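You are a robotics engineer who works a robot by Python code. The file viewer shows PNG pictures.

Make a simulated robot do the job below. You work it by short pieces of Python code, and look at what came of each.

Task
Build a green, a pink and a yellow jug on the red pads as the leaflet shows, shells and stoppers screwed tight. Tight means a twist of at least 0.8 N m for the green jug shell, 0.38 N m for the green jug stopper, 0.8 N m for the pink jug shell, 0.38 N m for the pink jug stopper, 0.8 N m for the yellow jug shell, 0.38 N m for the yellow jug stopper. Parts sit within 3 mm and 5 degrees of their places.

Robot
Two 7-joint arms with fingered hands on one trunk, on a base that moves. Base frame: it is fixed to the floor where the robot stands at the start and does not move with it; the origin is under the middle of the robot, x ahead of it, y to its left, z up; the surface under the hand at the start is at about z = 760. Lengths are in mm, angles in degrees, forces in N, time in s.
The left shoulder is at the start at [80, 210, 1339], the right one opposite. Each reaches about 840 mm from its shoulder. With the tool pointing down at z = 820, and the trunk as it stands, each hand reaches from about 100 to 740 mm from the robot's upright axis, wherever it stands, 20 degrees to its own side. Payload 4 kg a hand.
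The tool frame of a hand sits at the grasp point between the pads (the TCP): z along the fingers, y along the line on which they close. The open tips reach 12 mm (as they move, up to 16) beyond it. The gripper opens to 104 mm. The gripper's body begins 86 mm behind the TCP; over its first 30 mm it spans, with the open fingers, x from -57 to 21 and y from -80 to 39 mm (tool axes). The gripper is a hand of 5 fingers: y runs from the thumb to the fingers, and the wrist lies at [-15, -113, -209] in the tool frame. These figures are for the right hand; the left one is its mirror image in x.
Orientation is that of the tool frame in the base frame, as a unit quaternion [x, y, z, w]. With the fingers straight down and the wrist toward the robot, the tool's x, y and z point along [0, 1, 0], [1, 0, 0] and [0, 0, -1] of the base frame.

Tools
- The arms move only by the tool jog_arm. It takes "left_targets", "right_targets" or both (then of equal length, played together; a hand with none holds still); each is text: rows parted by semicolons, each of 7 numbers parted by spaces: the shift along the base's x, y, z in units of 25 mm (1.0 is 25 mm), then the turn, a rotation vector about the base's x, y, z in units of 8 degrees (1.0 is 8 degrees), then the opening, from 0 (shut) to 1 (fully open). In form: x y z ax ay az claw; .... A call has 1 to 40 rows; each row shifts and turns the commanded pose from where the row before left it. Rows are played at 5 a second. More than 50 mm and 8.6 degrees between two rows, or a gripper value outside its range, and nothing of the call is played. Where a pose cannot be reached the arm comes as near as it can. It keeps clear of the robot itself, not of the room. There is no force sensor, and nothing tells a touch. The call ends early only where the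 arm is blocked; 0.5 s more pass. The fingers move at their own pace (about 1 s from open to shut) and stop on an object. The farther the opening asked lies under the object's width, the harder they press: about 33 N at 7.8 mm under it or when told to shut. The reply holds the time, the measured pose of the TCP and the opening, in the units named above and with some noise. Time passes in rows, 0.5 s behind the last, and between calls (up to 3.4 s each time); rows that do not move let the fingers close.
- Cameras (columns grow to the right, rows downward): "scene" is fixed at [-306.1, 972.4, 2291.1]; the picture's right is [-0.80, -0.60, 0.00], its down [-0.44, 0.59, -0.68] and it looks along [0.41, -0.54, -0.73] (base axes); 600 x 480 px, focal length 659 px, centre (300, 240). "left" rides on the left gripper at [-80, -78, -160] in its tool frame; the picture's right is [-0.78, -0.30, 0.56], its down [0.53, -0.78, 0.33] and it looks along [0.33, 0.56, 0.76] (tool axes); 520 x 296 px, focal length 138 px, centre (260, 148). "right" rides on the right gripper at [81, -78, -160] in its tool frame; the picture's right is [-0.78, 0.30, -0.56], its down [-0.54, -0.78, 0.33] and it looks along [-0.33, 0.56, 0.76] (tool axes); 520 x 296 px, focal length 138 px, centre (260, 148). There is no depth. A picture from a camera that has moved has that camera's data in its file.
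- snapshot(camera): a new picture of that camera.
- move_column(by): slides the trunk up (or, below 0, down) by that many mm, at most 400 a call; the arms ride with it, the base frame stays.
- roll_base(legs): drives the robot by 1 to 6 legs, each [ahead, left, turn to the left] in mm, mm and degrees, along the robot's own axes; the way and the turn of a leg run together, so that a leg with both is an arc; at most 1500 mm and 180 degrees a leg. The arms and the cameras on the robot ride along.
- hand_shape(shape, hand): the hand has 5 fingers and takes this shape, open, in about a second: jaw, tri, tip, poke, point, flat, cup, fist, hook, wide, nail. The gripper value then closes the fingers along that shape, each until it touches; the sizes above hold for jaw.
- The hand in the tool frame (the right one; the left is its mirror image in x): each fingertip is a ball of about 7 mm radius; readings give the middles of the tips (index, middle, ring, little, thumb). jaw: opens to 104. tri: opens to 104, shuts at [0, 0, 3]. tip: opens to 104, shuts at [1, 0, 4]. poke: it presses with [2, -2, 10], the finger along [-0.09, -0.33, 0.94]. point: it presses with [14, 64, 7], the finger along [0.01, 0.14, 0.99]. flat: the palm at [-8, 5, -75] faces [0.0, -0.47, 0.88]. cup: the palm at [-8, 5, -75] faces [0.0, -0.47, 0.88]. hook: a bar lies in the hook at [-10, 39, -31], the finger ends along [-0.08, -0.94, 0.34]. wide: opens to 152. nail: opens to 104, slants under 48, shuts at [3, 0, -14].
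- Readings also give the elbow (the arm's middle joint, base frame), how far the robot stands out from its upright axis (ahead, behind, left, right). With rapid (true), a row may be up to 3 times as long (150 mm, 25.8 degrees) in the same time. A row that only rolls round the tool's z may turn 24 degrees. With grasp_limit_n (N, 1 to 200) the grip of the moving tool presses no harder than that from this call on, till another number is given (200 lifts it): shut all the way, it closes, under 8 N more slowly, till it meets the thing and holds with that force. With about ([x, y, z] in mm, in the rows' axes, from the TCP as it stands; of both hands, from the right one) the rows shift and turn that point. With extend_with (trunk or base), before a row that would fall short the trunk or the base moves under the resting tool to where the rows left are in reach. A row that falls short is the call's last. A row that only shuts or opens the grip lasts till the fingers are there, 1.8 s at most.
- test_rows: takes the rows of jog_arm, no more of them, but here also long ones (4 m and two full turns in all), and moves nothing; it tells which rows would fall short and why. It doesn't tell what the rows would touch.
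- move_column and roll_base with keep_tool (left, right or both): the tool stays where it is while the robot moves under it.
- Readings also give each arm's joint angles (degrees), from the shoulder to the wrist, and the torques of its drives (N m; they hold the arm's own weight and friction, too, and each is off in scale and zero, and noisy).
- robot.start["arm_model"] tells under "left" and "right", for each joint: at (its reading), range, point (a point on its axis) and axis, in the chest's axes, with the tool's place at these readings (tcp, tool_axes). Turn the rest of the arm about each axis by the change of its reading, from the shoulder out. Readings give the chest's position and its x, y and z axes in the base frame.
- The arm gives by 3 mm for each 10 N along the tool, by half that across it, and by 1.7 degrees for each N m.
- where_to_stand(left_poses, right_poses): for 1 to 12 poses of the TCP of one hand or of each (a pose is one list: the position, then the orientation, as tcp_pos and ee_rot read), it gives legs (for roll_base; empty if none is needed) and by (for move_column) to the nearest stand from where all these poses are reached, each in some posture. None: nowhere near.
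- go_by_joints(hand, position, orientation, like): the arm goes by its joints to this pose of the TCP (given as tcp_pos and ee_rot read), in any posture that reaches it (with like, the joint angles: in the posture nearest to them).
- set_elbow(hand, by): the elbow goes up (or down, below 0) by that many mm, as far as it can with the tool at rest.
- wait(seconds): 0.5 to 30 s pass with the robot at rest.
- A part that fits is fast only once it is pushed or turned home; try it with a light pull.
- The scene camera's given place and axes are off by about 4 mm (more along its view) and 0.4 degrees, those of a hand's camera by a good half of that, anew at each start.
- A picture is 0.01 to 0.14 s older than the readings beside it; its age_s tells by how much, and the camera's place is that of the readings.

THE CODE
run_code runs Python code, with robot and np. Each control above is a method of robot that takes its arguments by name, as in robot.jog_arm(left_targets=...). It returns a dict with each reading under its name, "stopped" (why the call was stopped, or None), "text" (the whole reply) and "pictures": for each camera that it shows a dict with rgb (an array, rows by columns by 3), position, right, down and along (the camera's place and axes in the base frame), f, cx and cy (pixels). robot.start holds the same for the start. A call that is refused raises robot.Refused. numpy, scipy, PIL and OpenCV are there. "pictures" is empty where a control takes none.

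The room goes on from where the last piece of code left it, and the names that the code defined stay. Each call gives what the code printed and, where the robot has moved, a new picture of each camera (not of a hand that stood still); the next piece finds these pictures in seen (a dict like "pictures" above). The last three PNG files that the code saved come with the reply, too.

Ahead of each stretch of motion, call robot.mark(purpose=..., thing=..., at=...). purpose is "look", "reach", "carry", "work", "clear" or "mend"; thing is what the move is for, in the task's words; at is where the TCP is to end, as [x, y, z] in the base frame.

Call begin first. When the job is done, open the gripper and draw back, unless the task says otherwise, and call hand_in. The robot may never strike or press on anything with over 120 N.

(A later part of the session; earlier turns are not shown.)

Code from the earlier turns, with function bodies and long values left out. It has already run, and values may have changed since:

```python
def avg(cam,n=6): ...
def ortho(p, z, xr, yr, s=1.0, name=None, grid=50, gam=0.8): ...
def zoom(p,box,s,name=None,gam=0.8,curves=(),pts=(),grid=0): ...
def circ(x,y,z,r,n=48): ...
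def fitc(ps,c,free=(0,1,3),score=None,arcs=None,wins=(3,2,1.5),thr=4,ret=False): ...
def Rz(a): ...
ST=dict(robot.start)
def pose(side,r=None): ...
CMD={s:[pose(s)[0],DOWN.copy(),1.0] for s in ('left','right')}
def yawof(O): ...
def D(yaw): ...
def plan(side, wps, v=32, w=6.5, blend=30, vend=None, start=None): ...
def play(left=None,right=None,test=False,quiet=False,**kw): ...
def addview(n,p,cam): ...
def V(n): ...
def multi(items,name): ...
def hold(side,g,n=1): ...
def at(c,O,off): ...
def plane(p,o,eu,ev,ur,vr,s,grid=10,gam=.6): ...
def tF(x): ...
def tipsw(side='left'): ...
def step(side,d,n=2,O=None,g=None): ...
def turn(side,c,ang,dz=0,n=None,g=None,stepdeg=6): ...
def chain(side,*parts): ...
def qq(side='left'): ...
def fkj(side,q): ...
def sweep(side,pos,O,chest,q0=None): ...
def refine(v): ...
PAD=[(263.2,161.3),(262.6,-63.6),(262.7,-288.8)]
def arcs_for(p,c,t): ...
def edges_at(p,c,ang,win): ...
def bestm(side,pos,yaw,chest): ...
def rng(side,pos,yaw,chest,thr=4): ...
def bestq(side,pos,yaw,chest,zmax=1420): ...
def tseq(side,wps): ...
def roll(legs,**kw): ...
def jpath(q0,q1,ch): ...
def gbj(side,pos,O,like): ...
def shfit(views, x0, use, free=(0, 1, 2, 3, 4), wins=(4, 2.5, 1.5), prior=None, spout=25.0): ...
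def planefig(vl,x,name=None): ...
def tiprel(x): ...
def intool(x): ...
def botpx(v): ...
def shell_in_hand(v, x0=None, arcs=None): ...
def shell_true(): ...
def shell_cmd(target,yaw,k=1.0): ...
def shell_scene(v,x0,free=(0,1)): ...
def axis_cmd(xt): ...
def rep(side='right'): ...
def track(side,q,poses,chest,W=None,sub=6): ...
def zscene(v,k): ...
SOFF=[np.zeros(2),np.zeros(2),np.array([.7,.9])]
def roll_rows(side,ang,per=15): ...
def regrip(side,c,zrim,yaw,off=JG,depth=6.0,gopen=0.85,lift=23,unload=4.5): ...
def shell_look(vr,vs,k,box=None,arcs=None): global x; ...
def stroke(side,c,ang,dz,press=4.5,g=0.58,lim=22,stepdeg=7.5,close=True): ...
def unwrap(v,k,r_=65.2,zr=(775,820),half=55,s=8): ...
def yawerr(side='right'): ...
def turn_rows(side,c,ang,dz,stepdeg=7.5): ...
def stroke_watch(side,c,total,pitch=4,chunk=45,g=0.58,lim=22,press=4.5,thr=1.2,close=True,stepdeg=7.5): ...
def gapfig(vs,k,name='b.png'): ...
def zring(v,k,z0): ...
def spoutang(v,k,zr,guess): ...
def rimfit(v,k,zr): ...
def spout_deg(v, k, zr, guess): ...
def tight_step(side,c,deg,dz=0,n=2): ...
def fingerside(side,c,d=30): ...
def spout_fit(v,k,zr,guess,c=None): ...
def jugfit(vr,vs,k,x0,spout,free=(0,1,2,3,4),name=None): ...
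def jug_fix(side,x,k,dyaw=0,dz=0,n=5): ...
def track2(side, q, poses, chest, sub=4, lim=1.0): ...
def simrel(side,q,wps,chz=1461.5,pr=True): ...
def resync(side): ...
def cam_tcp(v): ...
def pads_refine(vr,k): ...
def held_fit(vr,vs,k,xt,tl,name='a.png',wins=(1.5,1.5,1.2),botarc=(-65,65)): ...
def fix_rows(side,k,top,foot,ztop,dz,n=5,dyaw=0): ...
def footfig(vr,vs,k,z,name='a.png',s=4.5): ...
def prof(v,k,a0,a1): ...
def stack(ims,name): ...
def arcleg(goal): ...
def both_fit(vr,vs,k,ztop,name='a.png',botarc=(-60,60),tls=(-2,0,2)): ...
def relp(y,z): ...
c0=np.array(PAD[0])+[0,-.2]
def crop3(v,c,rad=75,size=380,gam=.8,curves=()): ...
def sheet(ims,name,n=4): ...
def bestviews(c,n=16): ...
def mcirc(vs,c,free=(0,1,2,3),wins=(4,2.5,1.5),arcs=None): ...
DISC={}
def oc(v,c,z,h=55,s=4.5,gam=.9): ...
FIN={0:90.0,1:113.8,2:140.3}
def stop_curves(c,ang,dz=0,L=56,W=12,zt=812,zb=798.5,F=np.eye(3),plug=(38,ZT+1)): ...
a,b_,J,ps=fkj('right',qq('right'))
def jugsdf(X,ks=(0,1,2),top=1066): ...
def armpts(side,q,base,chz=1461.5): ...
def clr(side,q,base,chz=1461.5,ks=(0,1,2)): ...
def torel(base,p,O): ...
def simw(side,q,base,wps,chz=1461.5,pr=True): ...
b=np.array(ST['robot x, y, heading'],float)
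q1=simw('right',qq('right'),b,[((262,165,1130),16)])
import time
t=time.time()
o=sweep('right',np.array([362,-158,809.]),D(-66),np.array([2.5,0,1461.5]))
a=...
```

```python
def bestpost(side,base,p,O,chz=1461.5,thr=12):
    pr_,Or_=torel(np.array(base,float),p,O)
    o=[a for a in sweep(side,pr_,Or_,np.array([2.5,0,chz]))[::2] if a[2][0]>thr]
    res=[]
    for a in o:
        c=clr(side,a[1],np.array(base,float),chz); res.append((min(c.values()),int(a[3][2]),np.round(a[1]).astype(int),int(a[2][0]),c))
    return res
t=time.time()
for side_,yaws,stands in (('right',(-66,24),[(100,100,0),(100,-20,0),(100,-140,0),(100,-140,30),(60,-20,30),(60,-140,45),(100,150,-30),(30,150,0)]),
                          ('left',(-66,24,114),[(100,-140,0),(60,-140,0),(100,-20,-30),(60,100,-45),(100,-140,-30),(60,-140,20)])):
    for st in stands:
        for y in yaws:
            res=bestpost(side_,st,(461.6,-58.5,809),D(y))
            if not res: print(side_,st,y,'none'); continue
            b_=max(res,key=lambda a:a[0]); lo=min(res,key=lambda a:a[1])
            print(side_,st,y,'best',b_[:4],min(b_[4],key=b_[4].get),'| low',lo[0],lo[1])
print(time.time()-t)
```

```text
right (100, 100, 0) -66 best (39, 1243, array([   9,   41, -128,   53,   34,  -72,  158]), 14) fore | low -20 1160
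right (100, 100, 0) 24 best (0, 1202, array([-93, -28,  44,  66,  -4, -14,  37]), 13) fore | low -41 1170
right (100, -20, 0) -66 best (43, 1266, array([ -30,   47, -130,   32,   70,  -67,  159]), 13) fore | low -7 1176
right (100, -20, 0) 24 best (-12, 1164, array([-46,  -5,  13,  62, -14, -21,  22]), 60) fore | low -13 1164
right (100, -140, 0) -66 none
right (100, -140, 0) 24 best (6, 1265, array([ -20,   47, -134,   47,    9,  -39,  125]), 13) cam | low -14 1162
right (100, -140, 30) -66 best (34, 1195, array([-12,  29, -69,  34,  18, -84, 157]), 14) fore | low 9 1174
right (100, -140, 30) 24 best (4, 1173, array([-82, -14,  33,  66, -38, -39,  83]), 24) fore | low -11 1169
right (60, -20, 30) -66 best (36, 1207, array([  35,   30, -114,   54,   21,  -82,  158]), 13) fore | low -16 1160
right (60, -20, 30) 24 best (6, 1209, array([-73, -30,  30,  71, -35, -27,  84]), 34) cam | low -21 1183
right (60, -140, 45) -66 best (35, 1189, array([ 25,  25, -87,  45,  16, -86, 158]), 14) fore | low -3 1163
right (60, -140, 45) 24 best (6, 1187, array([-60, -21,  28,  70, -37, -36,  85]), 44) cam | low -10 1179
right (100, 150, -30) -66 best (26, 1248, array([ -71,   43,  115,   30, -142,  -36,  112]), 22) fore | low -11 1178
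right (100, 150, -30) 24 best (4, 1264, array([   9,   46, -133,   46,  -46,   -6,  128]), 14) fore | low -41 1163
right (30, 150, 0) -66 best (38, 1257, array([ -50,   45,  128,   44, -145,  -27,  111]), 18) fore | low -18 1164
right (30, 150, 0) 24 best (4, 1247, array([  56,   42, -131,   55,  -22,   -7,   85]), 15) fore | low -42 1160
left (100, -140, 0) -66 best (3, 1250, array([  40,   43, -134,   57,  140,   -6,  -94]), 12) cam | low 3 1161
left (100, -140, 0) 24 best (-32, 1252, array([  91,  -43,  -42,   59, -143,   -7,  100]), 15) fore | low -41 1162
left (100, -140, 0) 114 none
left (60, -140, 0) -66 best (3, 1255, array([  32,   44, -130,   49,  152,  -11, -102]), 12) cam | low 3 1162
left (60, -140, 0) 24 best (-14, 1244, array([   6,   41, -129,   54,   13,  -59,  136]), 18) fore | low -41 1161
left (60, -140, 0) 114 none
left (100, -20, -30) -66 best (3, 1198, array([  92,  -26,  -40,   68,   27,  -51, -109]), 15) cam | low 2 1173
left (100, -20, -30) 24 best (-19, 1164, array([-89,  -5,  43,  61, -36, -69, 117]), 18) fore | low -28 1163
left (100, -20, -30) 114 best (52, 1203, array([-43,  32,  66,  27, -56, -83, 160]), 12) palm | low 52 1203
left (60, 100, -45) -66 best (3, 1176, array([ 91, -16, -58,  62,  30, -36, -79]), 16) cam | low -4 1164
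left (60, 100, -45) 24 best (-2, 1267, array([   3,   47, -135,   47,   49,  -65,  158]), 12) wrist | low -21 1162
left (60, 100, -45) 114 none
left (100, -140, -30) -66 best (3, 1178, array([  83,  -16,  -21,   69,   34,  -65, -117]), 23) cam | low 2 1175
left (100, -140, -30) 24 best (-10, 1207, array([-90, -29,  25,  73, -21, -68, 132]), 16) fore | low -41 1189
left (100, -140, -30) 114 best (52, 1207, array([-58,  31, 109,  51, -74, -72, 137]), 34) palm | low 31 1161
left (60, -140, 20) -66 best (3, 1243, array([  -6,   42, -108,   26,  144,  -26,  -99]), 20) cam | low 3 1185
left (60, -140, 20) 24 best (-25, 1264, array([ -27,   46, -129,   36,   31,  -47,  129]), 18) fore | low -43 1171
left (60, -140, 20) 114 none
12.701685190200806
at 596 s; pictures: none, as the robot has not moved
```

```python
for st in ((0,67,30.6),(40,67,30.6),(0,-20,30.6),(40,-20,30.6),(0,-100,30.6),(-40,-60,30.6)):
    print(st); p0=np.r_[st[:2],0]+Rz(st[2])@np.array([459,-158,1130.])
    simw('right',q1,st,[(p0,-14+st[2]),((464,-58,1060),100),((464,-58,930),114),((464,-58,809),114)])
multi([ortho(V('S65'),0,(-700,300),(-1000,300),0.7,grid=100,gam=.6),ortho(V('L62'),0,(-700,300),(-1000,300),0.6,grid=100,gam=.6)],'a.png')
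```

```text
(0, 67, 30.6)
[ 476  165 1130] 16 [ -2  10 -13 113 -15 -89  25] elz 1162 err 0.0 {'upper': 41, 'elbow': 34, 'fore': 69, 'wrist': 168, 'cam': 205, 'palm': 178}
[ 464  -58 1060] 100 [  75   16  -35   92   48 -113  -95] elz 1169 err 0.0 {'upper': 51, 'elbow': 44, 'fore': 79, 'wrist': 153, 'cam': 156, 'palm': 123}
[464 -58 930] 114 [  72   18  -40   66   44  -99 -119] elz 1171 err 0.0 {'upper': 53, 'elbow': 46, 'fore': 70, 'wrist': 133, 'cam': 104, 'palm': 92}
[464 -58 809] 114 [  59   26  -39   30   53  -75 -134] elz 1185 err 0.0 {'upper': 66, 'elbow': 59, 'fore': 60, 'wrist': 110, 'cam': 86, 'palm': 89}
(40, 67, 30.6)
[ 516  165 1130] 16 [ -2  10 -13 113 -15 -89  25] elz 1162 err 0.0 {'upper': 41, 'elbow': 34, 'fore': 68, 'wrist': 193, 'cam': 219, 'palm': 206}
[ 464  -58 1060] 100 [ 101   12  -59  100   50 -114  -95] elz 1166 err 0.0 {'upper': 48, 'elbow': 41, 'fore': 76, 'wrist': 153, 'cam': 156, 'palm': 123}
[464 -58 930] 114 [  97   14  -65   75   45  -99 -118] elz 1168 err 0.0 {'upper': 51, 'elbow': 44, 'fore': 68, 'wrist': 133, 'cam': 104, 'palm': 92}
[464 -58 809] 114 [  78   21  -62   42   57  -75 -130] elz 1177 err 0.0 {'upper': 63, 'elbow': 56, 'fore': 58, 'wrist': 110, 'cam': 86, 'palm': 89}
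(0, -20, 30.6)
[ 476   78 1130] 16 [ -2  10 -13 113 -15 -89  25] elz 1162 err 0.0 {'upper': 52, 'elbow': 45, 'fore': 82, 'wrist': 186, 'cam': 202, 'palm': 191}
[ 464  -58 1060] 100 [  26   12    7   95   37 -111  -89] elz 1163 err 0.0 {'upper': 53, 'elbow': 46, 'fore': 82, 'wrist': 153, 'cam': 156, 'palm': 123}
[464 -58 930] 114 [  27   13    4   68   33  -97 -114] elz 1164 err 0.0 {'upper': 53, 'elbow': 46, 'fore': 71, 'wrist': 133, 'cam': 104, 'palm': 92}
[464 -58 809] 114 [  28   22    4   33   33  -75 -129] elz 1175 err 0.0 {'upper': 60, 'elbow': 53, 'fore': 59, 'wrist': 110, 'cam': 86, 'palm': 89}
(40, -20, 30.6)
[ 516   78 1130] 16 [ -2  10 -13 113 -15 -89  25] elz 1162 err 0.0 {'upper': 46, 'elbow': 39, 'fore': 75, 'wrist': 211, 'cam': 216, 'palm': 218}
[ 464  -58 1060] 100 [  23    4   10  103   38 -111  -89] elz 1160 err 0.0 {'upper': 51, 'elbow': 44, 'fore': 79, 'wrist': 153, 'cam': 156, 'palm': 123}
[464 -58 930] 114 [  22    5    8   77   33  -97 -114] elz 1161 err 0.0 {'upper': 50, 'elbow': 43, 'fore': 69, 'wrist': 133, 'cam': 104, 'palm': 92}
[464 -58 809] 114 [  24   13    9   45   32  -77 -128] elz 1164 err 0.0 {'upper': 49, 'elbow': 42, 'fore': 50, 'wrist': 110, 'cam': 86, 'palm': 89}
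(0, -100, 30.6)
[ 476   -2 1130] 16 [ -2  10 -13 113 -15 -89  25] elz 1162 err 0.0 {'upper': 45, 'elbow': 38, 'fore': 72, 'wrist': 169, 'cam': 215, 'palm': 186}
[ 464  -58 1060] 100 [  19   13   -1   93   38 -101  -78] elz 1164 err 0.0 {'upper': 44, 'elbow': 37, 'fore': 74, 'wrist': 153, 'cam': 156, 'palm': 123}
[464 -58 930] 114 [  19   15   -3   66   37  -88 -103] elz 1166 err 0.0 {'upper': 45, 'elbow': 38, 'fore': 66, 'wrist': 133, 'cam': 104, 'palm': 92}
[464 -58 809] 114 [  18   24   -2   29   41  -67 -120] elz 1179 err 0.0 {'upper': 58, 'elbow': 51, 'fore': 60, 'wrist': 110, 'cam': 86, 'palm': 89}
(-40, -60, 30.6)
[ 436   38 1130] 16 [ -2  10 -13 113 -15 -89  25] elz 1162 err 0.0 {'upper': 69, 'elbow': 62, 'fore': 95, 'wrist': 156, 'cam': 198, 'palm': 168}
[ 464  -58 1060] 100 [  25   19    1   86   38 -105  -85] elz 1171 err 0.0 {'upper': 56, 'elbow': 49, 'fore': 86, 'wrist': 153, 'cam': 156, 'palm': 123}
[464 -58 930] 114 [  25   22   -2   58   36  -91 -110] elz 1175 err 0.0 {'upper': 56, 'elbow': 49, 'fore': 75, 'wrist': 133, 'cam': 104, 'palm': 92}
[464 -58 809] 114 [  24   35   -1   14   39  -66 -129] elz 1203 err 0.0 {'upper': 84, 'elbow': 77, 'fore': 85, 'wrist': 110, 'cam': 86, 'palm': 89}
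at 596 s; pictures: a.png
```

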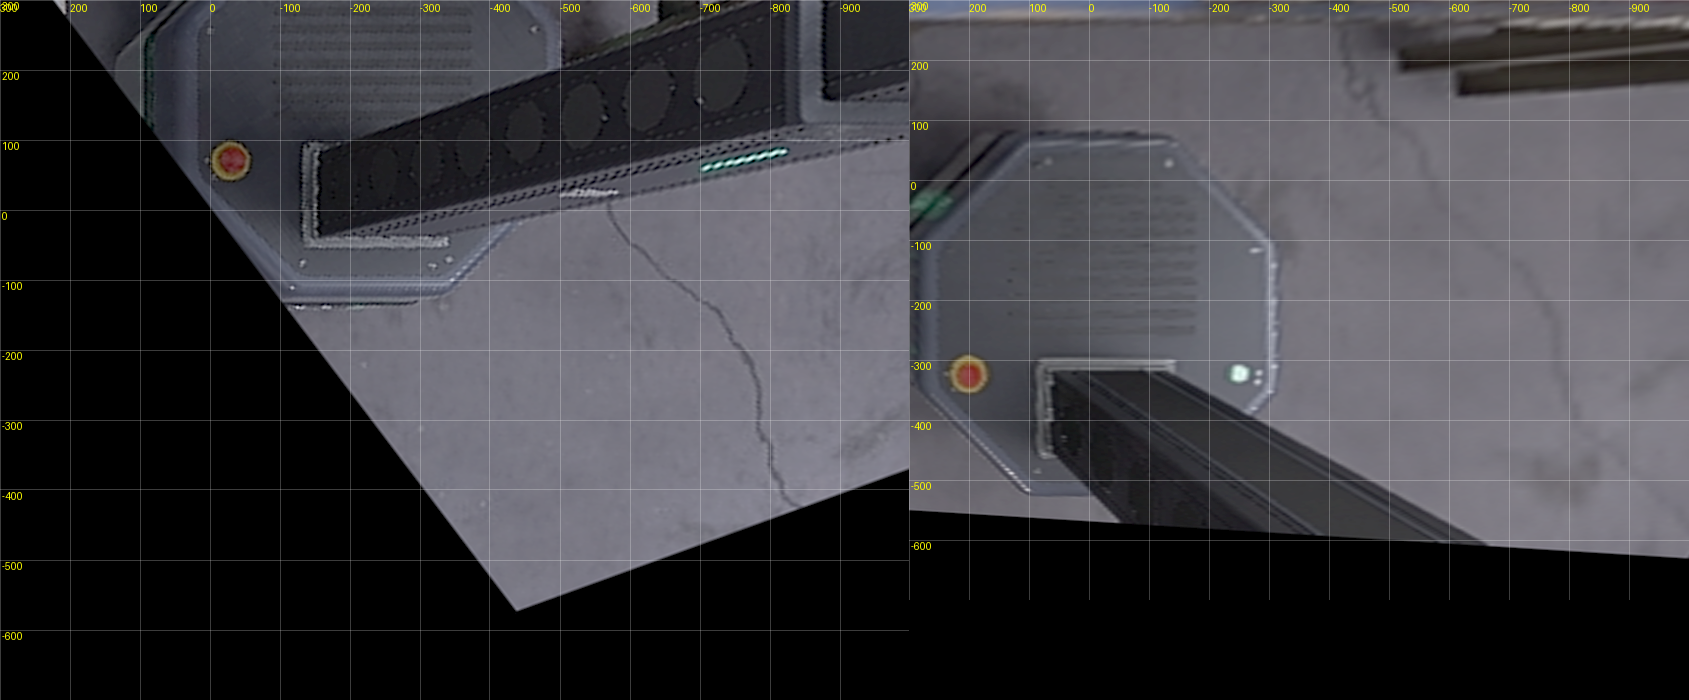

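```python
H=30.6
stand=lambda k,rel=(456,-159):np.r_[np.array(PAD[k])-(Rz(H)@np.r_[rel,0])[:2],H]
W=lambda st,rel:np.r_[st[:2],0]+Rz(st[2])@np.array(rel,float)
sp=np.array([10,-90,H])
print('pink'); q=simw('right',qq('right'),b,[((262,165,1100),16),(W(b,(450,-170,1130)),70)])
q=simw('right',q,sp,[(W(sp,(450,-170,1130)),70),((464,-58,1050),105),((464,-58,809),114),((464,-58,1050),105),(W(sp,(456,-159,1130)),90)])
s1=stand(1); print(s1)
q=simw('right',q,s1,[((*PAD[1],1130),90),((*PAD[1],1090),90),((*PAD[1],1088),20),((*PAD[1],1088),-50),((*PAD[1],1105),40),((*PAD[1],1105),130),((*PAD[1],1085),130),((*PAD[1],1085),40),((*PAD[1],1085),-50),((*PAD[1],1130),0)])
s2=stand(2); print('yellow',s2)
q=simw('right',q,s2,[((*PAD[2],1130),0),((362,-480,1080),45),((362,-480,930),50),((362,-480,809),50),((362,-480,1100),30),((*PAD[2],1130),0),((*PAD[2],1090),0),((*PAD[2],1090),-50),((*PAD[2],1105),130),((*PAD[2],1085),40),((*PAD[2],1085),-50),((*PAD[2],1130),0)])
print('green')
q=simw('right',q,s2,[((222,-490,1080),0),((222,-490,930),0),((222,-490,809),0),((222,-490,1100),0),((*PAD[2],1150),0)])
```

```text
pink
[ 262  165 1100] 16 [ -3   6 -13 110 -17 -83  28] elz 1161 err 0.0 {'upper': 193, 'elbow': 186, 'fore': 193, 'wrist': 98, 'cam': 173, 'palm': 58}
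[ 264  149 1130] 70 [ 12  13  -4 108  27 -94 -38] elz 1165 err 0.0 {'upper': 162, 'elbow': 155, 'fore': 166, 'wrist': 128, 'cam': 202, 'palm': 88}
[ 484   -7 1130] 70 [ 12  13  -4 108  27 -94 -38] elz 1165 err 0.0 {'upper': 44, 'elbow': 37, 'fore': 71, 'wrist': 195, 'cam': 202, 'palm': 194}
[ 464  -58 1050] 105 [  21   12   -2   92   39 -103  -83] elz 1164 err 0.0 {'upper': 43, 'elbow': 36, 'fore': 72, 'wrist': 150, 'cam': 154, 'palm': 117}
[464 -58 809] 114 [  20   21   -3   34   41  -68 -120] elz 1174 err 0.0 {'upper': 53, 'elbow': 46, 'fore': 56, 'wrist': 110, 'cam': 86, 'palm': 89}
[ 464  -58 1050] 105 [  21   12   -2   92   39 -103  -83] elz 1164 err 0.0 {'upper': 43, 'elbow': 36, 'fore': 72, 'wrist': 150, 'cam': 154, 'palm': 117}
[ 483    5 1130] 90 [  13   20   -4   99   36 -101  -55] elz 1173 err 0.0 {'upper': 52, 'elbow': 45, 'fore': 79, 'wrist': 206, 'cam': 209, 'palm': 194}
[-210.8 -158.9   30.6]
[ 263  -64 1130] 90 [  13   20   -4   99   36 -101  -55] elz 1173 err 0.0 {'upper': 138, 'elbow': 131, 'fore': 153, 'wrist': 128, 'cam': 201, 'palm': 88}
[ 263  -64 1090] 90 [ 13  16  -5  96  35 -95 -59] elz 1168 err 0.0 {'upper': 151, 'elbow': 144, 'fore': 145, 'wrist': 88, 'cam': 162, 'palm': 48}
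[ 263  -64 1088] 20 [ -1   4 -12 109 -14 -79  22] elz 1160 err 0.0 {'upper': 203, 'elbow': 196, 'fore': 190, 'wrist': 86, 'cam': 160, 'palm': 46}
[ 263  -64 1088] -50 [ -29   24    5   85  -42 -114   89] elz 1179 err 0.0 {'upper': 177, 'elbow': 170, 'fore': 169, 'wrist': 86, 'cam': 153, 'palm': 46}
[ 263  -64 1105] 40 [-12   5   8 111   3 -80  -6] elz 1161 err 0.0 {'upper': 201, 'elbow': 194, 'fore': 186, 'wrist': 103, 'cam': 177, 'palm': 63}
[ 263  -64 1105] 130 [  14   31   -9   78   45 -114  -89] elz 1195 err 0.0 {'upper': 114, 'elbow': 107, 'fore': 138, 'wrist': 103, 'cam': 170, 'palm': 63}
[ 263  -64 1085] 130 [  14   30   -9   76   44 -111  -91] elz 1191 err 0.0 {'upper': 116, 'elbow': 109, 'fore': 134, 'wrist': 83, 'cam': 150, 'palm': 43}
[ 263  -64 1085] 40 [  3   3  -7 109   4 -76  -5] elz 1160 err 0.0 {'upper': 206, 'elbow': 199, 'fore': 178, 'wrist': 83, 'cam': 157, 'palm': 43}
[ 263  -64 1085] -50 [ -29   24    5   85  -42 -113   90] elz 1178 err 0.0 {'upper': 178, 'elbow': 171, 'fore': 168, 'wrist': 83, 'cam': 150, 'palm': 43}
[ 263  -64 1130] 0 [-21  12   2 110 -28 -95  41] elz 1164 err 0.0 {'upper': 183, 'elbow': 176, 'fore': 200, 'wrist': 128, 'cam': 199, 'palm': 88}
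yellow [-210.7 -384.1   30.6]
[ 263 -289 1130] 0 [-21  12   2 110 -28 -95  41] elz 1164 err 0.0 {'upper': 240, 'elbow': 233, 'fore': 211, 'wrist': 128, 'cam': 199, 'palm': 88}
[ 362 -480 1080] 45 [ 16  16  27  96  23 -89 -54] elz 1168 err 0.0 {'upper': 215, 'elbow': 208, 'fore': 203, 'wrist': 148, 'cam': 176, 'palm': 120}
[ 362 -480  930] 50 [ 18  12  28  70  30 -67 -74] elz 1164 err 0.0 {'upper': 229, 'elbow': 222, 'fore': 141, 'wrist': 88, 'cam': 62, 'palm': 89}
[ 362 -480  809] 50 [ 25  21  30  36  34 -48 -96] elz 1175 err 0.0 {'upper': 198, 'elbow': 191, 'fore': 109, 'wrist': 88, 'cam': 51, 'palm': 89}
[ 362 -480 1100] 30 [ 12  13  27 103  16 -85 -36] elz 1165 err 0.0 {'upper': 225, 'elbow': 218, 'fore': 212, 'wrist': 157, 'cam': 187, 'palm': 141}
[ 263 -289 1130] 0 [-23  12   3 110 -28 -95  40] elz 1164 err 0.0 {'upper': 240, 'elbow': 233, 'fore': 211, 'wrist': 128, 'cam': 199, 'palm': 88}
[ 263 -289 1090] 0 [-23   8   3 106 -28 -88  45] elz 1161 err 0.0 {'upper': 257, 'elbow': 250, 'fore': 189, 'wrist': 88, 'cam': 161, 'palm': 48}
[ 263 -289 1090] -50 [ -29   24    6   86  -42 -114   89] elz 1179 err 0.0 {'upper': 203, 'elbow': 196, 'fore': 170, 'wrist': 88, 'cam': 155, 'palm': 48}
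[ 263 -289 1105] 130 [ -31   84  113   82  -92 -101  171] elz 1437 err 82.4 {'upper': 334, 'elbow': 327, 'fore': 215, 'wrist': 106, 'cam': 197, 'palm': 64}
[ 263 -289 1085] 40 [ -31   84  113  111  -92 -101  171] elz 1437 err 227.3 {'upper': 334, 'elbow': 327, 'fore': 265, 'wrist': 167, 'cam': 285, 'palm': 135}
[ 263 -289 1085] -50 [  65   79  128  140  -68 -126  153] elz 1414 err 375.4 {'upper': 399, 'elbow': 395, 'fore': 408, 'wrist': 347, 'cam': 396, 'palm': 270}
[ 263 -289 1130] 0 [  65   79  128  140  -68 -126  153] elz 1414 err 366.7 {'upper': 399, 'elbow': 395, 'fore': 408, 'wrist': 347, 'cam': 396, 'palm': 270}
green
[ 222 -490 1080] 0 [  50   90  146  138  -54 -104  166] elz 1480 err 132.8 {'upper': 416, 'elbow': 419, 'fore': 389, 'wrist': 277, 'cam': 335, 'palm': 200}
[ 222 -490  930] 0 [-20  60 146  99   3 -63 242] elz 1324 err 37.1 {'upper': 217, 'elbow': 210, 'fore': 163, 'wrist': 94, 'cam': 88, 'palm': 78}
[ 222 -490  809] 0 [-39  36 146  63  37 -31 242] elz 1229 err 28.7 {'upper': 197, 'elbow': 190, 'fore': 110, 'wrist': 63, 'cam': 54, 'palm': 58}
[ 222 -490 1100] 0 [-25  94 146 131  -3 -58 242] elz 1498 err 0.0 {'upper': 384, 'elbow': 379, 'fore': 268, 'wrist': 156, 'cam': 194, 'palm': 102}
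[ 263 -289 1150] 0 [-52 116 142 111   7  -5 242] elz 1608 err 0.0 {'upper': 458, 'elbow': 524, 'fore': 254, 'wrist': 148, 'cam': 219, 'palm': 108}
at 596 s; pictures: none, as the robot has not moved
```

```python
robot.mark(purpose='clear',thing='green jug shell',at=[264,149,1130])
b=np.array(ST['robot x, y, heading'],float)
rows_=chain('right',lambda:turn('right',c0,-3,dz=8,n=2),lambda:hold('right',0.85,1))
p=rows_[-1][0]
rows_+=plan('right',[(p+[0,0,42],None,None,16),(W(b,(450,-170,1131)),D(70),0.52,24)],w=9,start=rows_[-1])
r=play(None,rows_); print(r['stopped'],'out of reach' in r['text'],ST['right_fingertips'])
addview('S79',avg('scene',8),'scene'); print(zring('S79',0,790))
addview('R80',avg('right',6),'right')
multi([spout_fit('R80',0,1058,90),spout_fit('S79',0,1058,90,np.array(PAD[0])+SOFF[0])],'a.png')
```

```text
t 600.1 stopped: None
right tcp [ 265.2  149.7 1127.1] yaw 70.0 err [ 1.2  0.3 -3.9] rot err [ 0.2  0.2 -0. ] grip 82.0 
   q [12.1, 12.8, -2.9, 108.5, 27.7, -94.0, -39.5] elbow [11.6, -56.6, 1165.6] 
   tq [0.06, 6.71, -1.04, 3.71, 0.49, 0.72, 0.18]
chest [-209.9, 71.2, 1461.3] base [-210.0, 66.7, 30.6]
None False [[5.9, 42.7, 3.6], [-11.4, 48.6, 3.7], [-26.5, 48.3, -0.1], [-43.4, 47.0, -13.8], [0.0, -44.5, 4.9]]
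788.6
at 600 s; pictures: scene, right, a.png
```

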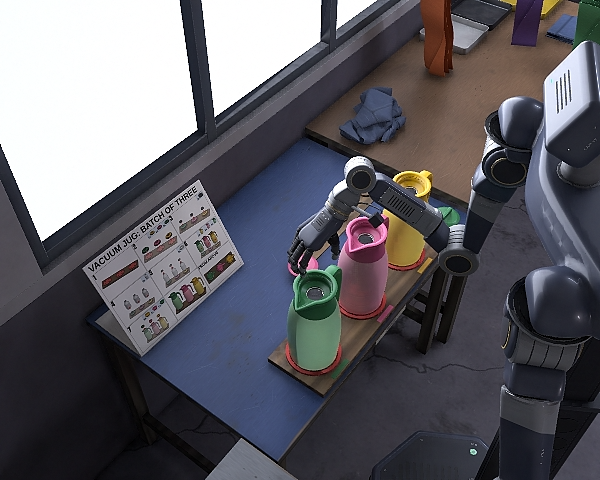

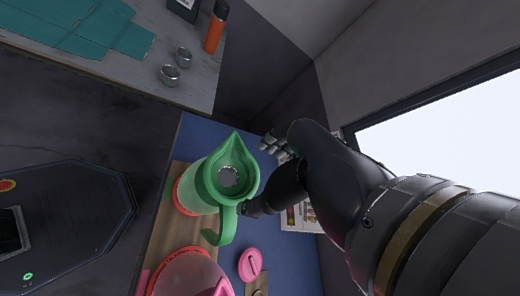

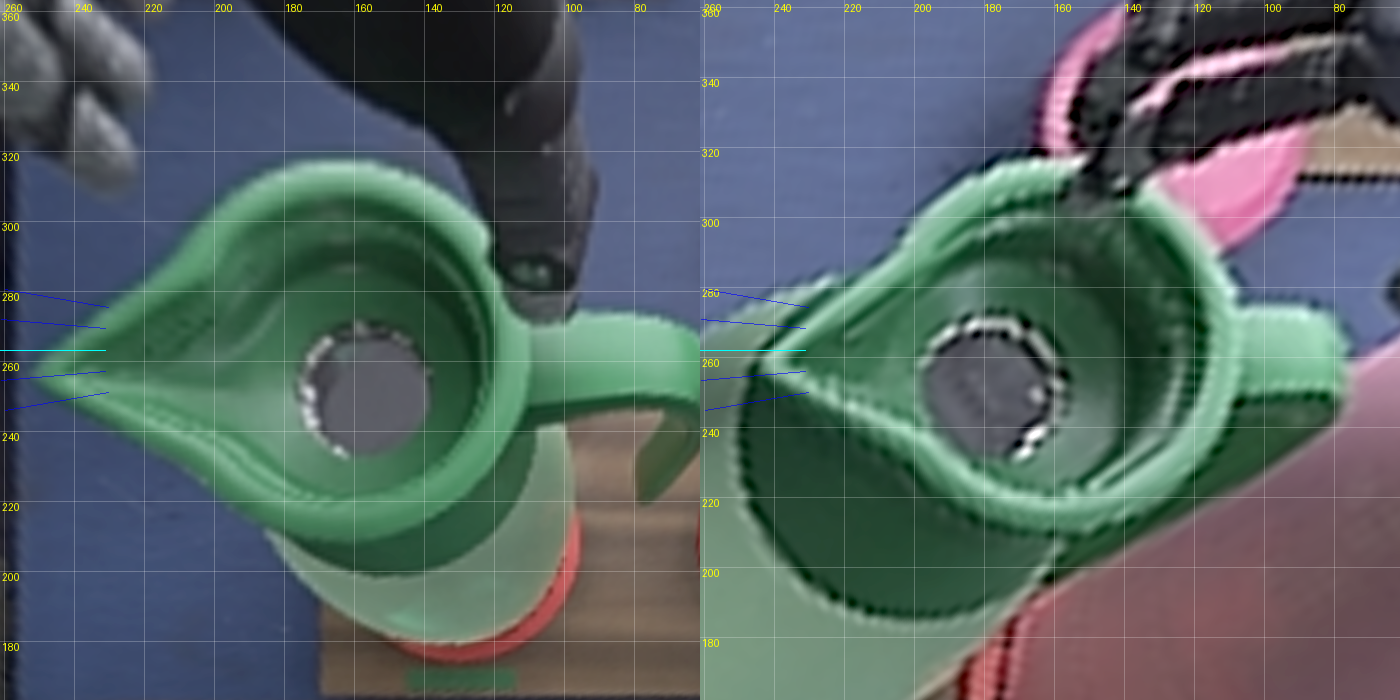

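```python
robot.mark(purpose='reach',thing='pink jug stopper',at=[464,-58,809])
b=np.array(ST['robot x, y, heading'],float)
r=roll([arcleg((10,-90,b[2]))])
addview('R81',avg('right',6),'right')
c,info=mcirc(['R81'],DISC[1],free=(0,1),wins=(3,2,1.5)); print(c,info)
sheet([crop3('R81',DISC[1][:3],size=600,curves=stop_curves(c,FIN[1]))],'a.png',1)
```

```text
t 602.6 stopped: None
left tcp [  75.4  494.4 1149.8] yaw -19.5 err [ 2.2  2.1 -0.2] rot err [-0.1  0.1  0.3] grip 77.3 
   q [85.5, 40.3, -39.3, 82.9, 66.3, -110.0, -76.8] elbow [-116.5, 291.5, 1221.0] 
   tq [0.87, 9.19, 3.52, 2.66, 0.93, 0.23, -0.17]
right tcp [ 486.2   -9.7 1126.9] yaw 69.4 err [ 3.7 -1.1 -4.1] rot err [ 0.2  0.2 -0.3] grip 79.2 
   q [12.1, 12.7, -2.9, 108.5, 27.6, -93.9, -39.4] elbow [228.2, -212.8, 1163.3] 
   tq [-0.25, 6.06, -0.85, 4.43, 0.55, 0.69, 0.2]
chest [13.6, -85.8, 1461.6] base [8.1, -88.9, 30.3]
[461.4 -58.9 790.   45.5] (60, 0.3)
at 603 s; pictures: scene, right, left, a.png
```

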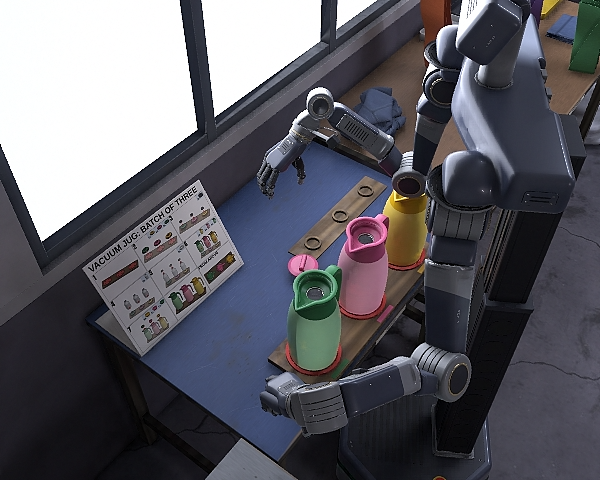

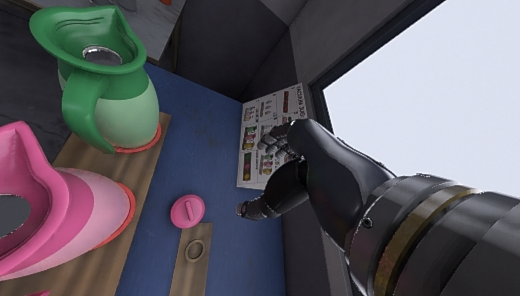

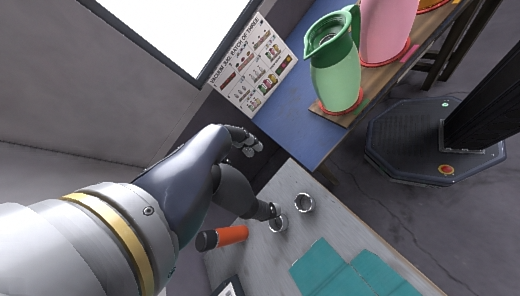

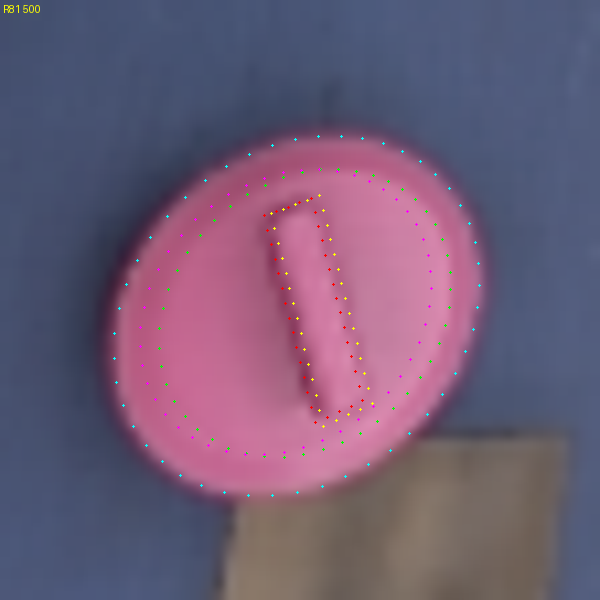

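```python
CMD['right'][0]=CMD['right'][0]+np.array([2.8,-0.5,-2.0])
OP=D(115.5); gp=at((461.5,-58.7,809.5),OP,(-1.3,0,0))
rows_=plan('right',[(np.array([466,-52,1030.]),D(105),None),(gp+[0,0,90],OP,None),(gp+[0,0,24],None,None,18)],v=30,w=8)
r=play(None,rows_,test=True)
r=play(None,rows_); print(r['stopped'],'out of reach' in r['text'],ST['right_fingertips'])
addview('R82',avg('right',6),'right')
c,info=mcirc(['R82'],DISC[1],free=(0,1),wins=(3,2,1.5)); print(c,info)
c3,info=mcirc(['R82'],DISC[1],free=(0,1,2),wins=(3,2,1.5)); print(c3,info)
print(clr('right',qq('right'),np.array(ST['robot x, y, heading'])), np.round(tipsw('right'),1))
sheet([crop3('R82',DISC[1][:3],size=700,curves=stop_curves(c,FIN[1]))],'a.png',1)
```

```text
15 rows; every row is in reach
right fingertips at the last pose, as now bent (base frame): [[435.0, -21.0, 828.0], [450.0, -13.0, 829.0], [464.0, -5.0, 833.0], [479.0, 1.0, 847.0], [481.0, -103.0, 830.0]]
t 605.9 stopped: None
right tcp [461.  -60.  832.1] yaw 115.1 err [ 0.7 -0.7 -1.4] rot err [-0.2  0.3 -0.4] grip 79.2 
   q [19.9, 17.6, -2.3, 43.4, 38.3, -74.5, -117.5] elbow [256.9, -213.6, 1169.1] 
   tq [0.23, 6.85, -0.52, 4.07, 0.71, -0.36, 0.2]
chest [11.8, -84.0, 1461.3] base [8.0, -88.8, 30.3]
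None False [[5.5, 45.8, 4.7], [-11.3, 47.4, 3.2], [-26.5, 48.3, -0.1], [-43.4, 47.0, -13.8], [0.4, -47.7, 2.9]]
[461.4 -58.4 790.   45.5] (51, 0.79)
[461.4 -59.1 791.4  45.5] (51, 0.7)
{'upper': 48, 'elbow': 41, 'fore': 50, 'wrist': 107, 'cam': 91, 'palm': 80} [[ 436.6  -20.9  827.4]
 [ 451.1  -12.3  828.8]
 [ 464.5   -5.   832. ]
 [ 480.5    1.   845.6]
 [ 480.8 -103.4  829.2]]
at 606 s; pictures: scene, right, a.png
```

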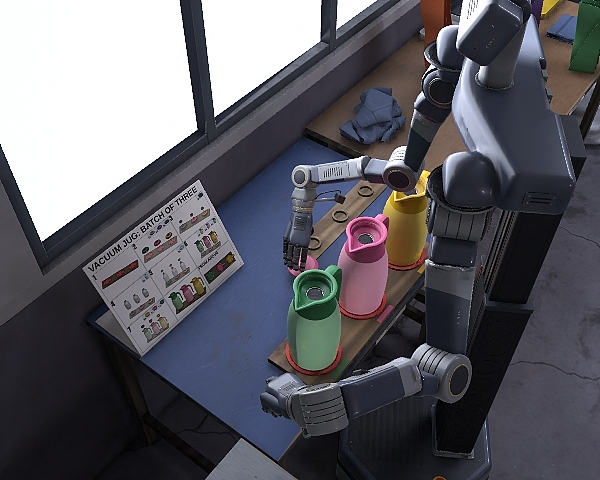

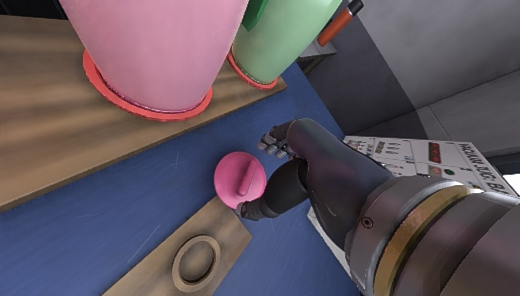

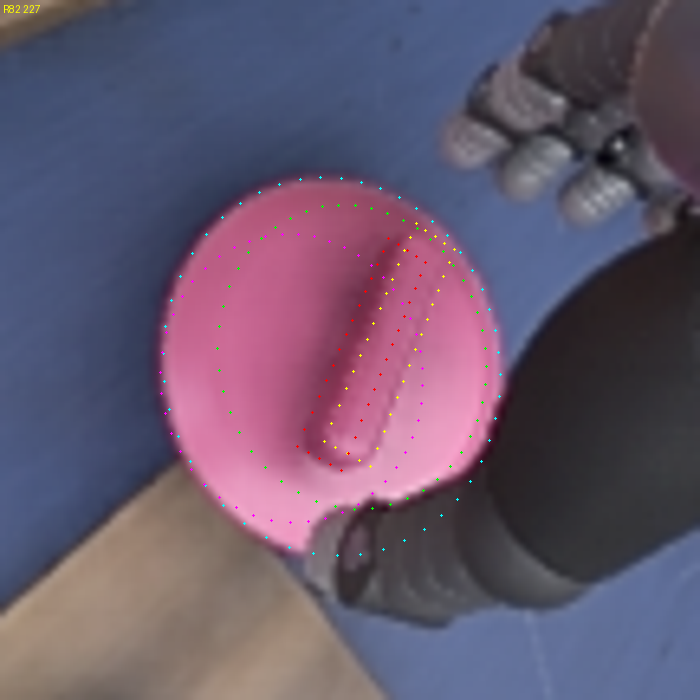

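```python
r=play(None,step('right',(-0.6,0.3,-22.4),3)); print(np.round(tipsw('right'),1))
if abs(pose('right')[0][2]-809.7)<1.8:
    r=play(None,hold('right',0.28,1),grasp_limit_n=16); print(ST['right_fingertips'])
    if 46<ST['right_grip_width']<60:
        robot.mark(purpose='carry',thing='pink jug stopper',at=[263,-64,1088])
        r=play(None,plan('right',[(CMD['right'][0]+[0,0,40],None,None,12)])); print(ST['right_fingertips'])
addview('R83',avg('right',6),'right')
P_,O_=pose('right'); dz=P_[2]-809.7
sheet([crop3('R83',np.r_[DISC[1][:2],790+dz],size=700,curves=stop_curves(DISC[1],FIN[1],dz))],'a.png',1)
```

```text
t 607.0 stopped: None
right tcp [461.  -59.4 810.6] yaw 115.1 err [ 1.3 -0.4 -0.5] rot err [-0.2  0.3 -0.4] grip 79.2 
   q [19.5, 20.2, -2.0, 35.3, 39.4, -70.2, -121.1] elbow [267.5, -213.2, 1173.6] 
   tq [0.84, 7.81, -0.35, 3.5, 0.71, -0.28, 0.16]
chest [11.8, -84.0, 1461.3] base [8.0, -88.8, 30.3]
[[ 436.6  -20.3  805.9]
 [ 451.1  -11.7  807.3]
 [ 464.5   -4.4  810.5]
 [ 480.5    1.6  824.1]
 [ 480.8 -102.8  807.7]]
t 608.3 stopped: None
right tcp [460.9 -59.4 810.7] yaw 115.1 err [ 1.2 -0.4 -0.4] rot err [-0.2  0.3 -0.4] grip 49.5 
   q [19.6, 20.2, -2.0, 35.3, 39.4, -70.2, -121.1] elbow [267.5, -213.2, 1173.6] 
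   tq [0.28, 7.82, -0.28, 3.5, 0.66, -0.32, 0.16]
chest [11.7, -84.0, 1461.3] base [8.0, -88.8, 30.3]
[[5.6, 29.4, 4.4], [-11.3, 36.2, 4.4], [-27.4, 26.7, -0.6], [-43.2, 28.3, -11.5], [1.6, -31.0, 3.5]]
t 609.8 stopped: None
right tcp [459.5 -60.  850.8] yaw 115.1 err [-0.2 -1.  -0.3] rot err [-0.2  0.3 -0.4] grip 48.5 
   q [19.9, 15.8, -2.4, 49.4, 37.6, -77.7, -114.8] elbow [247.8, -215.5, 1169.4] 
   tq [0.12, 7.29, -0.51, 3.79, 0.8, -0.28, 0.19]
chest [11.7, -84.1, 1461.3] base [8.0, -88.8, 30.3]
[[5.6, 29.4, 4.4], [-11.3, 36.2, 4.4], [-27.4, 26.7, -0.6], [-42.0, 28.1, -11.6], [-0.3, -31.5, 2.7]]
at 610 s; pictures: scene, right, a.png
```

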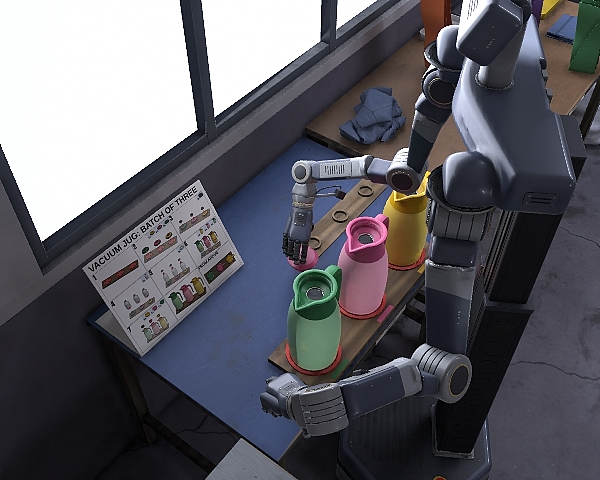

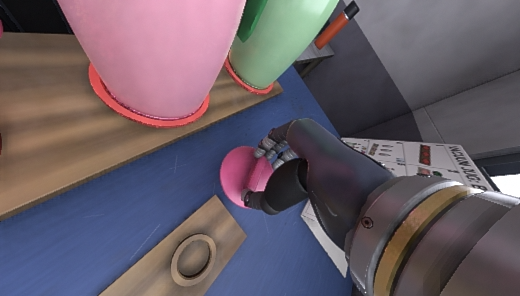

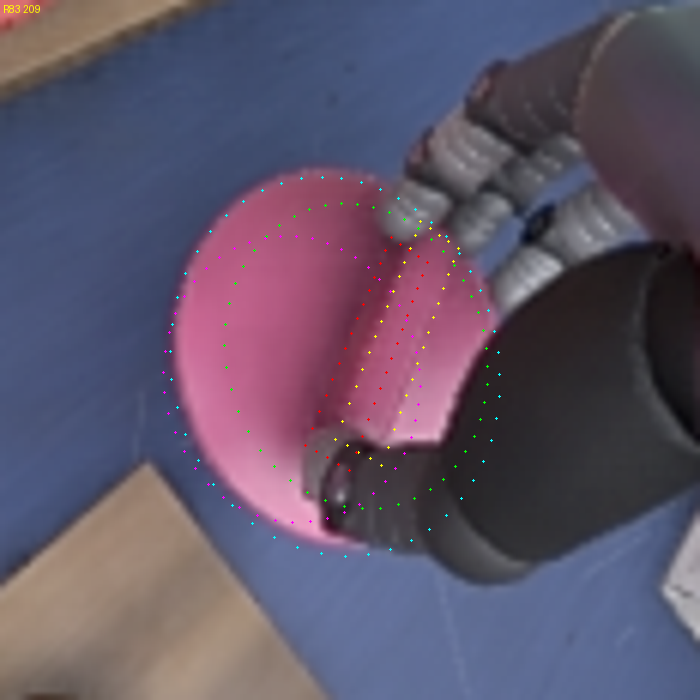

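```python
def stop_in_hand(v,xt0=(-1.3,2,20.5),fin=None,name='a.png',arc=(-10,170),free=(0,1,2)):
    P_,O_=pose('right'); p=V(v); y=yawof(O_)
    x0=np.r_[P_+O_@np.array(xt0),0,0]
    x,info=shfit([p],x0,[[(0,45.6,(y+arc[0],y+arc[1]))]],free=free,wins=(3,2,1.3))
    xt=O_.T@(x[:3]-P_); print(v,np.round(x,1),info,'in tool',np.round(xt,1))
    if name:
        im=crop3(v,x[:3],size=700,curves=stop_curves(x,y+(fin if fin is not None else 0),x[2]-790,F=tF(x))+[tipsw('right')]); im.save(name)
    return x,xt
x,xt=stop_in_hand('R83',arc=(25,165),free=(0,1),fin=-6)
x,xt=stop_in_hand('R83',arc=(25,165),free=(0,1,2),fin=-6,name='b.png')
x,xt=stop_in_hand('R83',arc=(25,165),free=(0,1,2,3,4),fin=-6,name=None)
```

```text
R83 [460.4 -55.7 830.3   0.    0. ] (28, 0.41) in tool [-2.8  3.6 20.5]
R83 [460.5 -56.3 831.6   0.    0. ] (28, 0.38) in tool [-2.6  2.9 19.1]
R83 [460.5 -54.9 829.1   1.5   0.3] (28, 0.34) in tool [-3.2  4.2 21.7]
at 610 s; pictures: a.png, b.png
```

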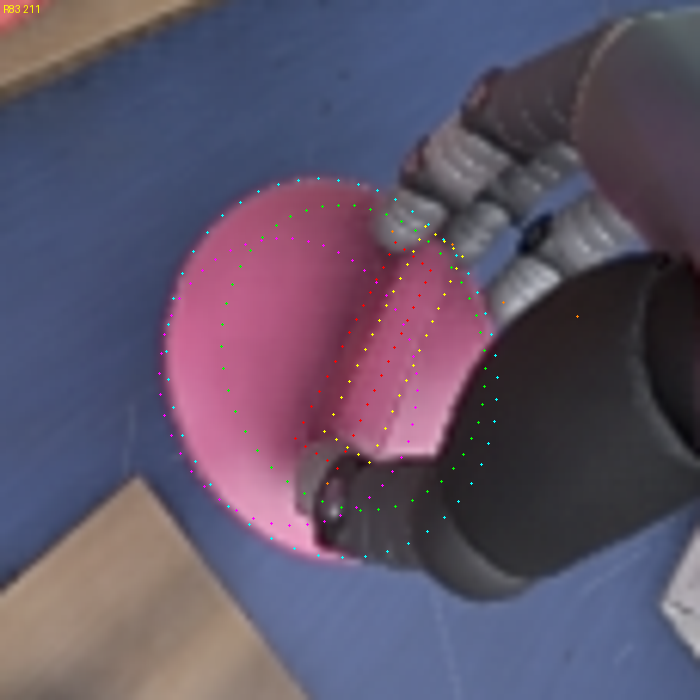

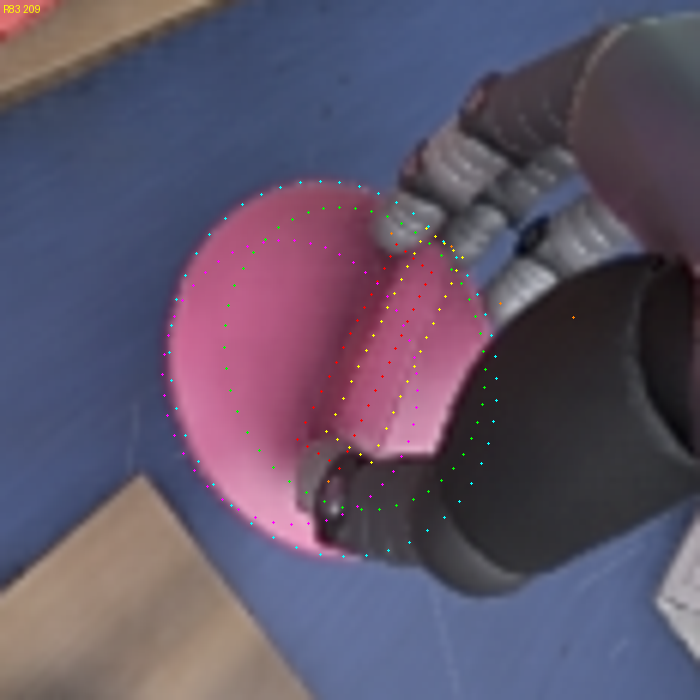

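```python
b=np.array(ST['robot x, y, heading'],float)
XS=np.array([-2.7,3.3,20.2])
pc=at(W(b,(456,-159,1112)),D(95),XS)
rows_=plan('right',[(np.array([464,-56,1020.]),D(107),None),(pc,D(95),None)],v=26,w=6)
r=play(None,rows_); print(r['stopped'],'out of reach' in r['text'],ST['right_fingertips'])
if not r['stopped'] and ST['right_grip_width']>44:
    P_,O_=pose('right'); s=(P_+O_@XS)[:2]; b=np.array(ST['robot x, y, heading'],float)
    r=roll([arcleg((*(b[:2]+np.array(PAD[1])-s),b[2]))]); print(ST['right_fingertips'])
addview('R84',avg('right',6),'right'); addview('S80',avg('scene',8),'scene')
x,xt=stop_in_hand('R84',xt0=XS,arc=(25,165),free=(0,1),fin=-5)
```

```text
t 613.0 stopped: None
right tcp [ 480.4    0.6 1132.4] yaw 94.9 err [0.9 0.1 0.2] rot err [ 0.1  0.3 -0.1] grip 48.1 
   q [12.7, 21.0, -2.5, 99.0, 38.1, -105.0, -59.5] elbow [271.2, -203.1, 1173.7] 
   tq [0.17, 7.81, -0.22, 3.6, 0.82, 0.5, 0.13]
chest [11.9, -83.8, 1461.3] base [8.0, -88.8, 30.3]
None False [[5.6, 29.4, 4.4], [-11.3, 36.2, 4.4], [-26.9, 25.9, 0.4], [-42.0, 28.1, -11.6], [-0.3, -31.5, 2.7]]
t 615.3 stopped: None
left tcp [-144.8  425.9 1150.1] yaw -19.6 err [-6.4  1.7  0.1] rot err [-0.1 -0.1  0.6] grip 77.3 
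   q [85.6, 40.3, -39.3, 82.9, 66.3, -110.0, -76.8] elbow [-337.0, 222.0, 1222.9] 
   tq [0.15, 9.16, 2.98, 2.41, 0.87, 0.45, -0.04]
right tcp [ 257.   -71.  1132.9] yaw 94.9 err [-7.4 -0.6  0.7] rot err [0.1 0.2 0.3] grip 48.1 
   q [12.7, 20.9, -2.5, 99.1, 38.2, -105.0, -59.6] elbow [48.9, -271.1, 1173.9] 
   tq [0.06, 8.5, -0.35, 3.63, 0.66, 0.64, 0.12]
chest [-210.6, -153.9, 1461.8] base [-207.7, -156.4, 29.9]
[[5.6, 29.4, 4.4], [-11.3, 36.2, 4.4], [-26.9, 25.9, 0.4], [-42.0, 28.1, -11.6], [-0.3, -31.5, 2.7]]
R84 [ 259.5  -66.8 1112.7    0.     0. ] (27, 0.84) in tool [-2.9  3.9 20.2]
at 615 s; pictures: scene, right, left, a.png
```

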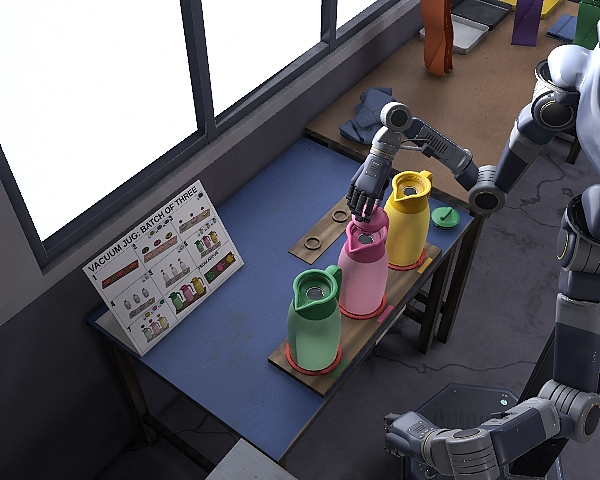

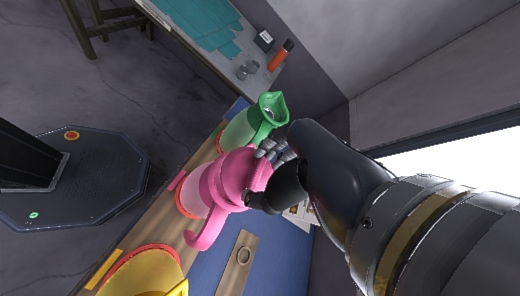

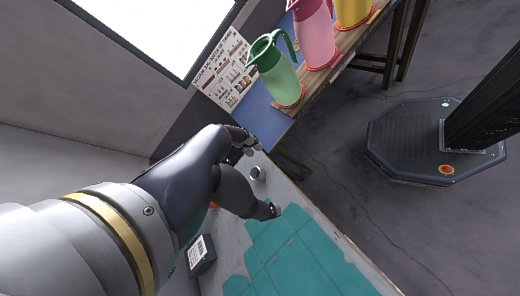

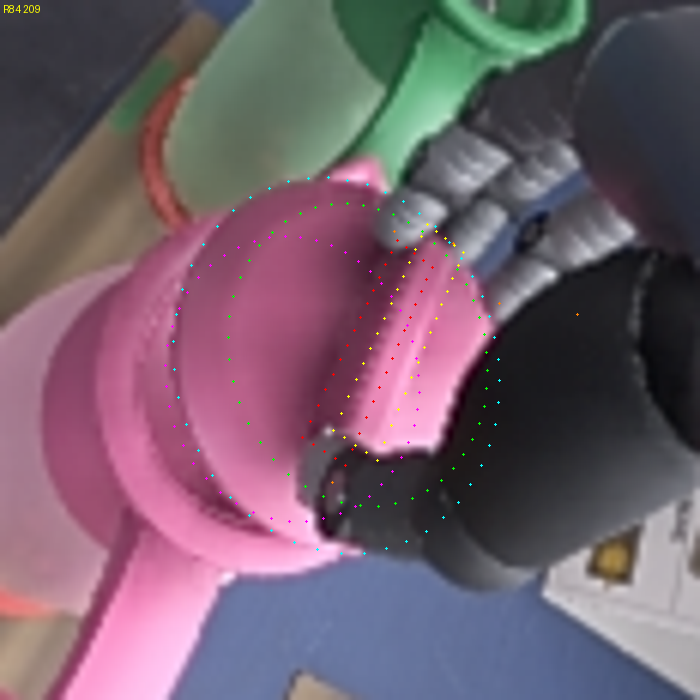

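```python
CMD['right'][0]=CMD['right'][0]+np.array([-7.4,-0.6,0.4])
def neckfit(v,k,z=1062.,zs=None):
    p=V(v); a=np.degrees(np.arctan2(*(p['position'][:2]-PAD[k])[::-1]))
    return p,a
for v,k in (('R65',1),('R80',0),('R84',1)):
    p=V(v); print(v,np.round(p['position']))
    arcs=[(-65,40),(140,250)] if v!='R84' else [(160,255),(285,310)]
    for fr in ((0,1),(0,1,2)):
        print('  rim',fitc(p,(*PAD[k],1062,53),free=fr,arcs=arcs,wins=(3,2,1.3)))
    if v!='R84': print('  hole',fitc(p,(*PAD[k],1032.3,20.9),free=(0,1),wins=(3,2,1.3)))
    a=np.degrees(np.arctan2(*(p['position'][:2]-PAD[k])[::-1])); print('  band',fitc(p,(*PAD[k],996.2,51.6),free=(0,1),arcs=[(a-45,a+45)]))
def prof(v,k,ang,name=None):
    u=np.array([np.cos(np.radians(ang)),np.sin(np.radians(ang)),0])
    return plane(V(v),np.r_[PAD[k],0],u,(0,0,1),(-65,65),(1010,1080),6,gam=.8)
multi([zoom(V('R65'),(135,135,265,235),6,curves=[circ(*PAD[1],1062,53),circ(*PAD[1],1063,44),circ(*PAD[1],1032.3,37),circ(*PAD[1],1032.3,21)]),
       zoom(V('R84'),(170,130,300,230),6,curves=[circ(*PAD[1],1062,53),circ(*PAD[1],1063,44),circ(*PAD[1],996.2,51.6)])],'a.png')
```

```text
R65 [ 210.  -17. 1285.]
  rim (array([ 262.8,  -63. , 1062. ,   53. ]), (72, 0.22))
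  rim (array([ 261.4,  -62.2, 1064.9,   53. ]), (72, 0.21))
  hole (array([ 263.3,  -62.5, 1032.3,   20.9]), (62, 0.44))
  band (array([262.8, -67.1, 996.2,  51.6]), (63, 0.48))
R80 [ 165.  104. 1286.]
  rim (array([ 261.5,  163.1, 1062. ,   53. ]), (70, 0.28))
  rim (array([ 262.4,  163.3, 1060.7,   53. ]), (70, 0.29))
  hole (array([ 261.6,  162.8, 1032.3,   20.9]), (64, 0.41))
  band (array([259.1, 161.9, 996.2,  51.6]), (72, 0.32))
R84 [ 187. -153. 1290.]
  rim (array([ 261.9,  -62.4, 1062. ,   53. ]), (68, 0.28))
  rim (array([ 260.5,  -65.2, 1073.2,   53. ]), (68, 0.23))
  band (array([260.9, -63.9, 996.2,  51.6]), (72, 0.33))
at 615 s; pictures: a.png
```

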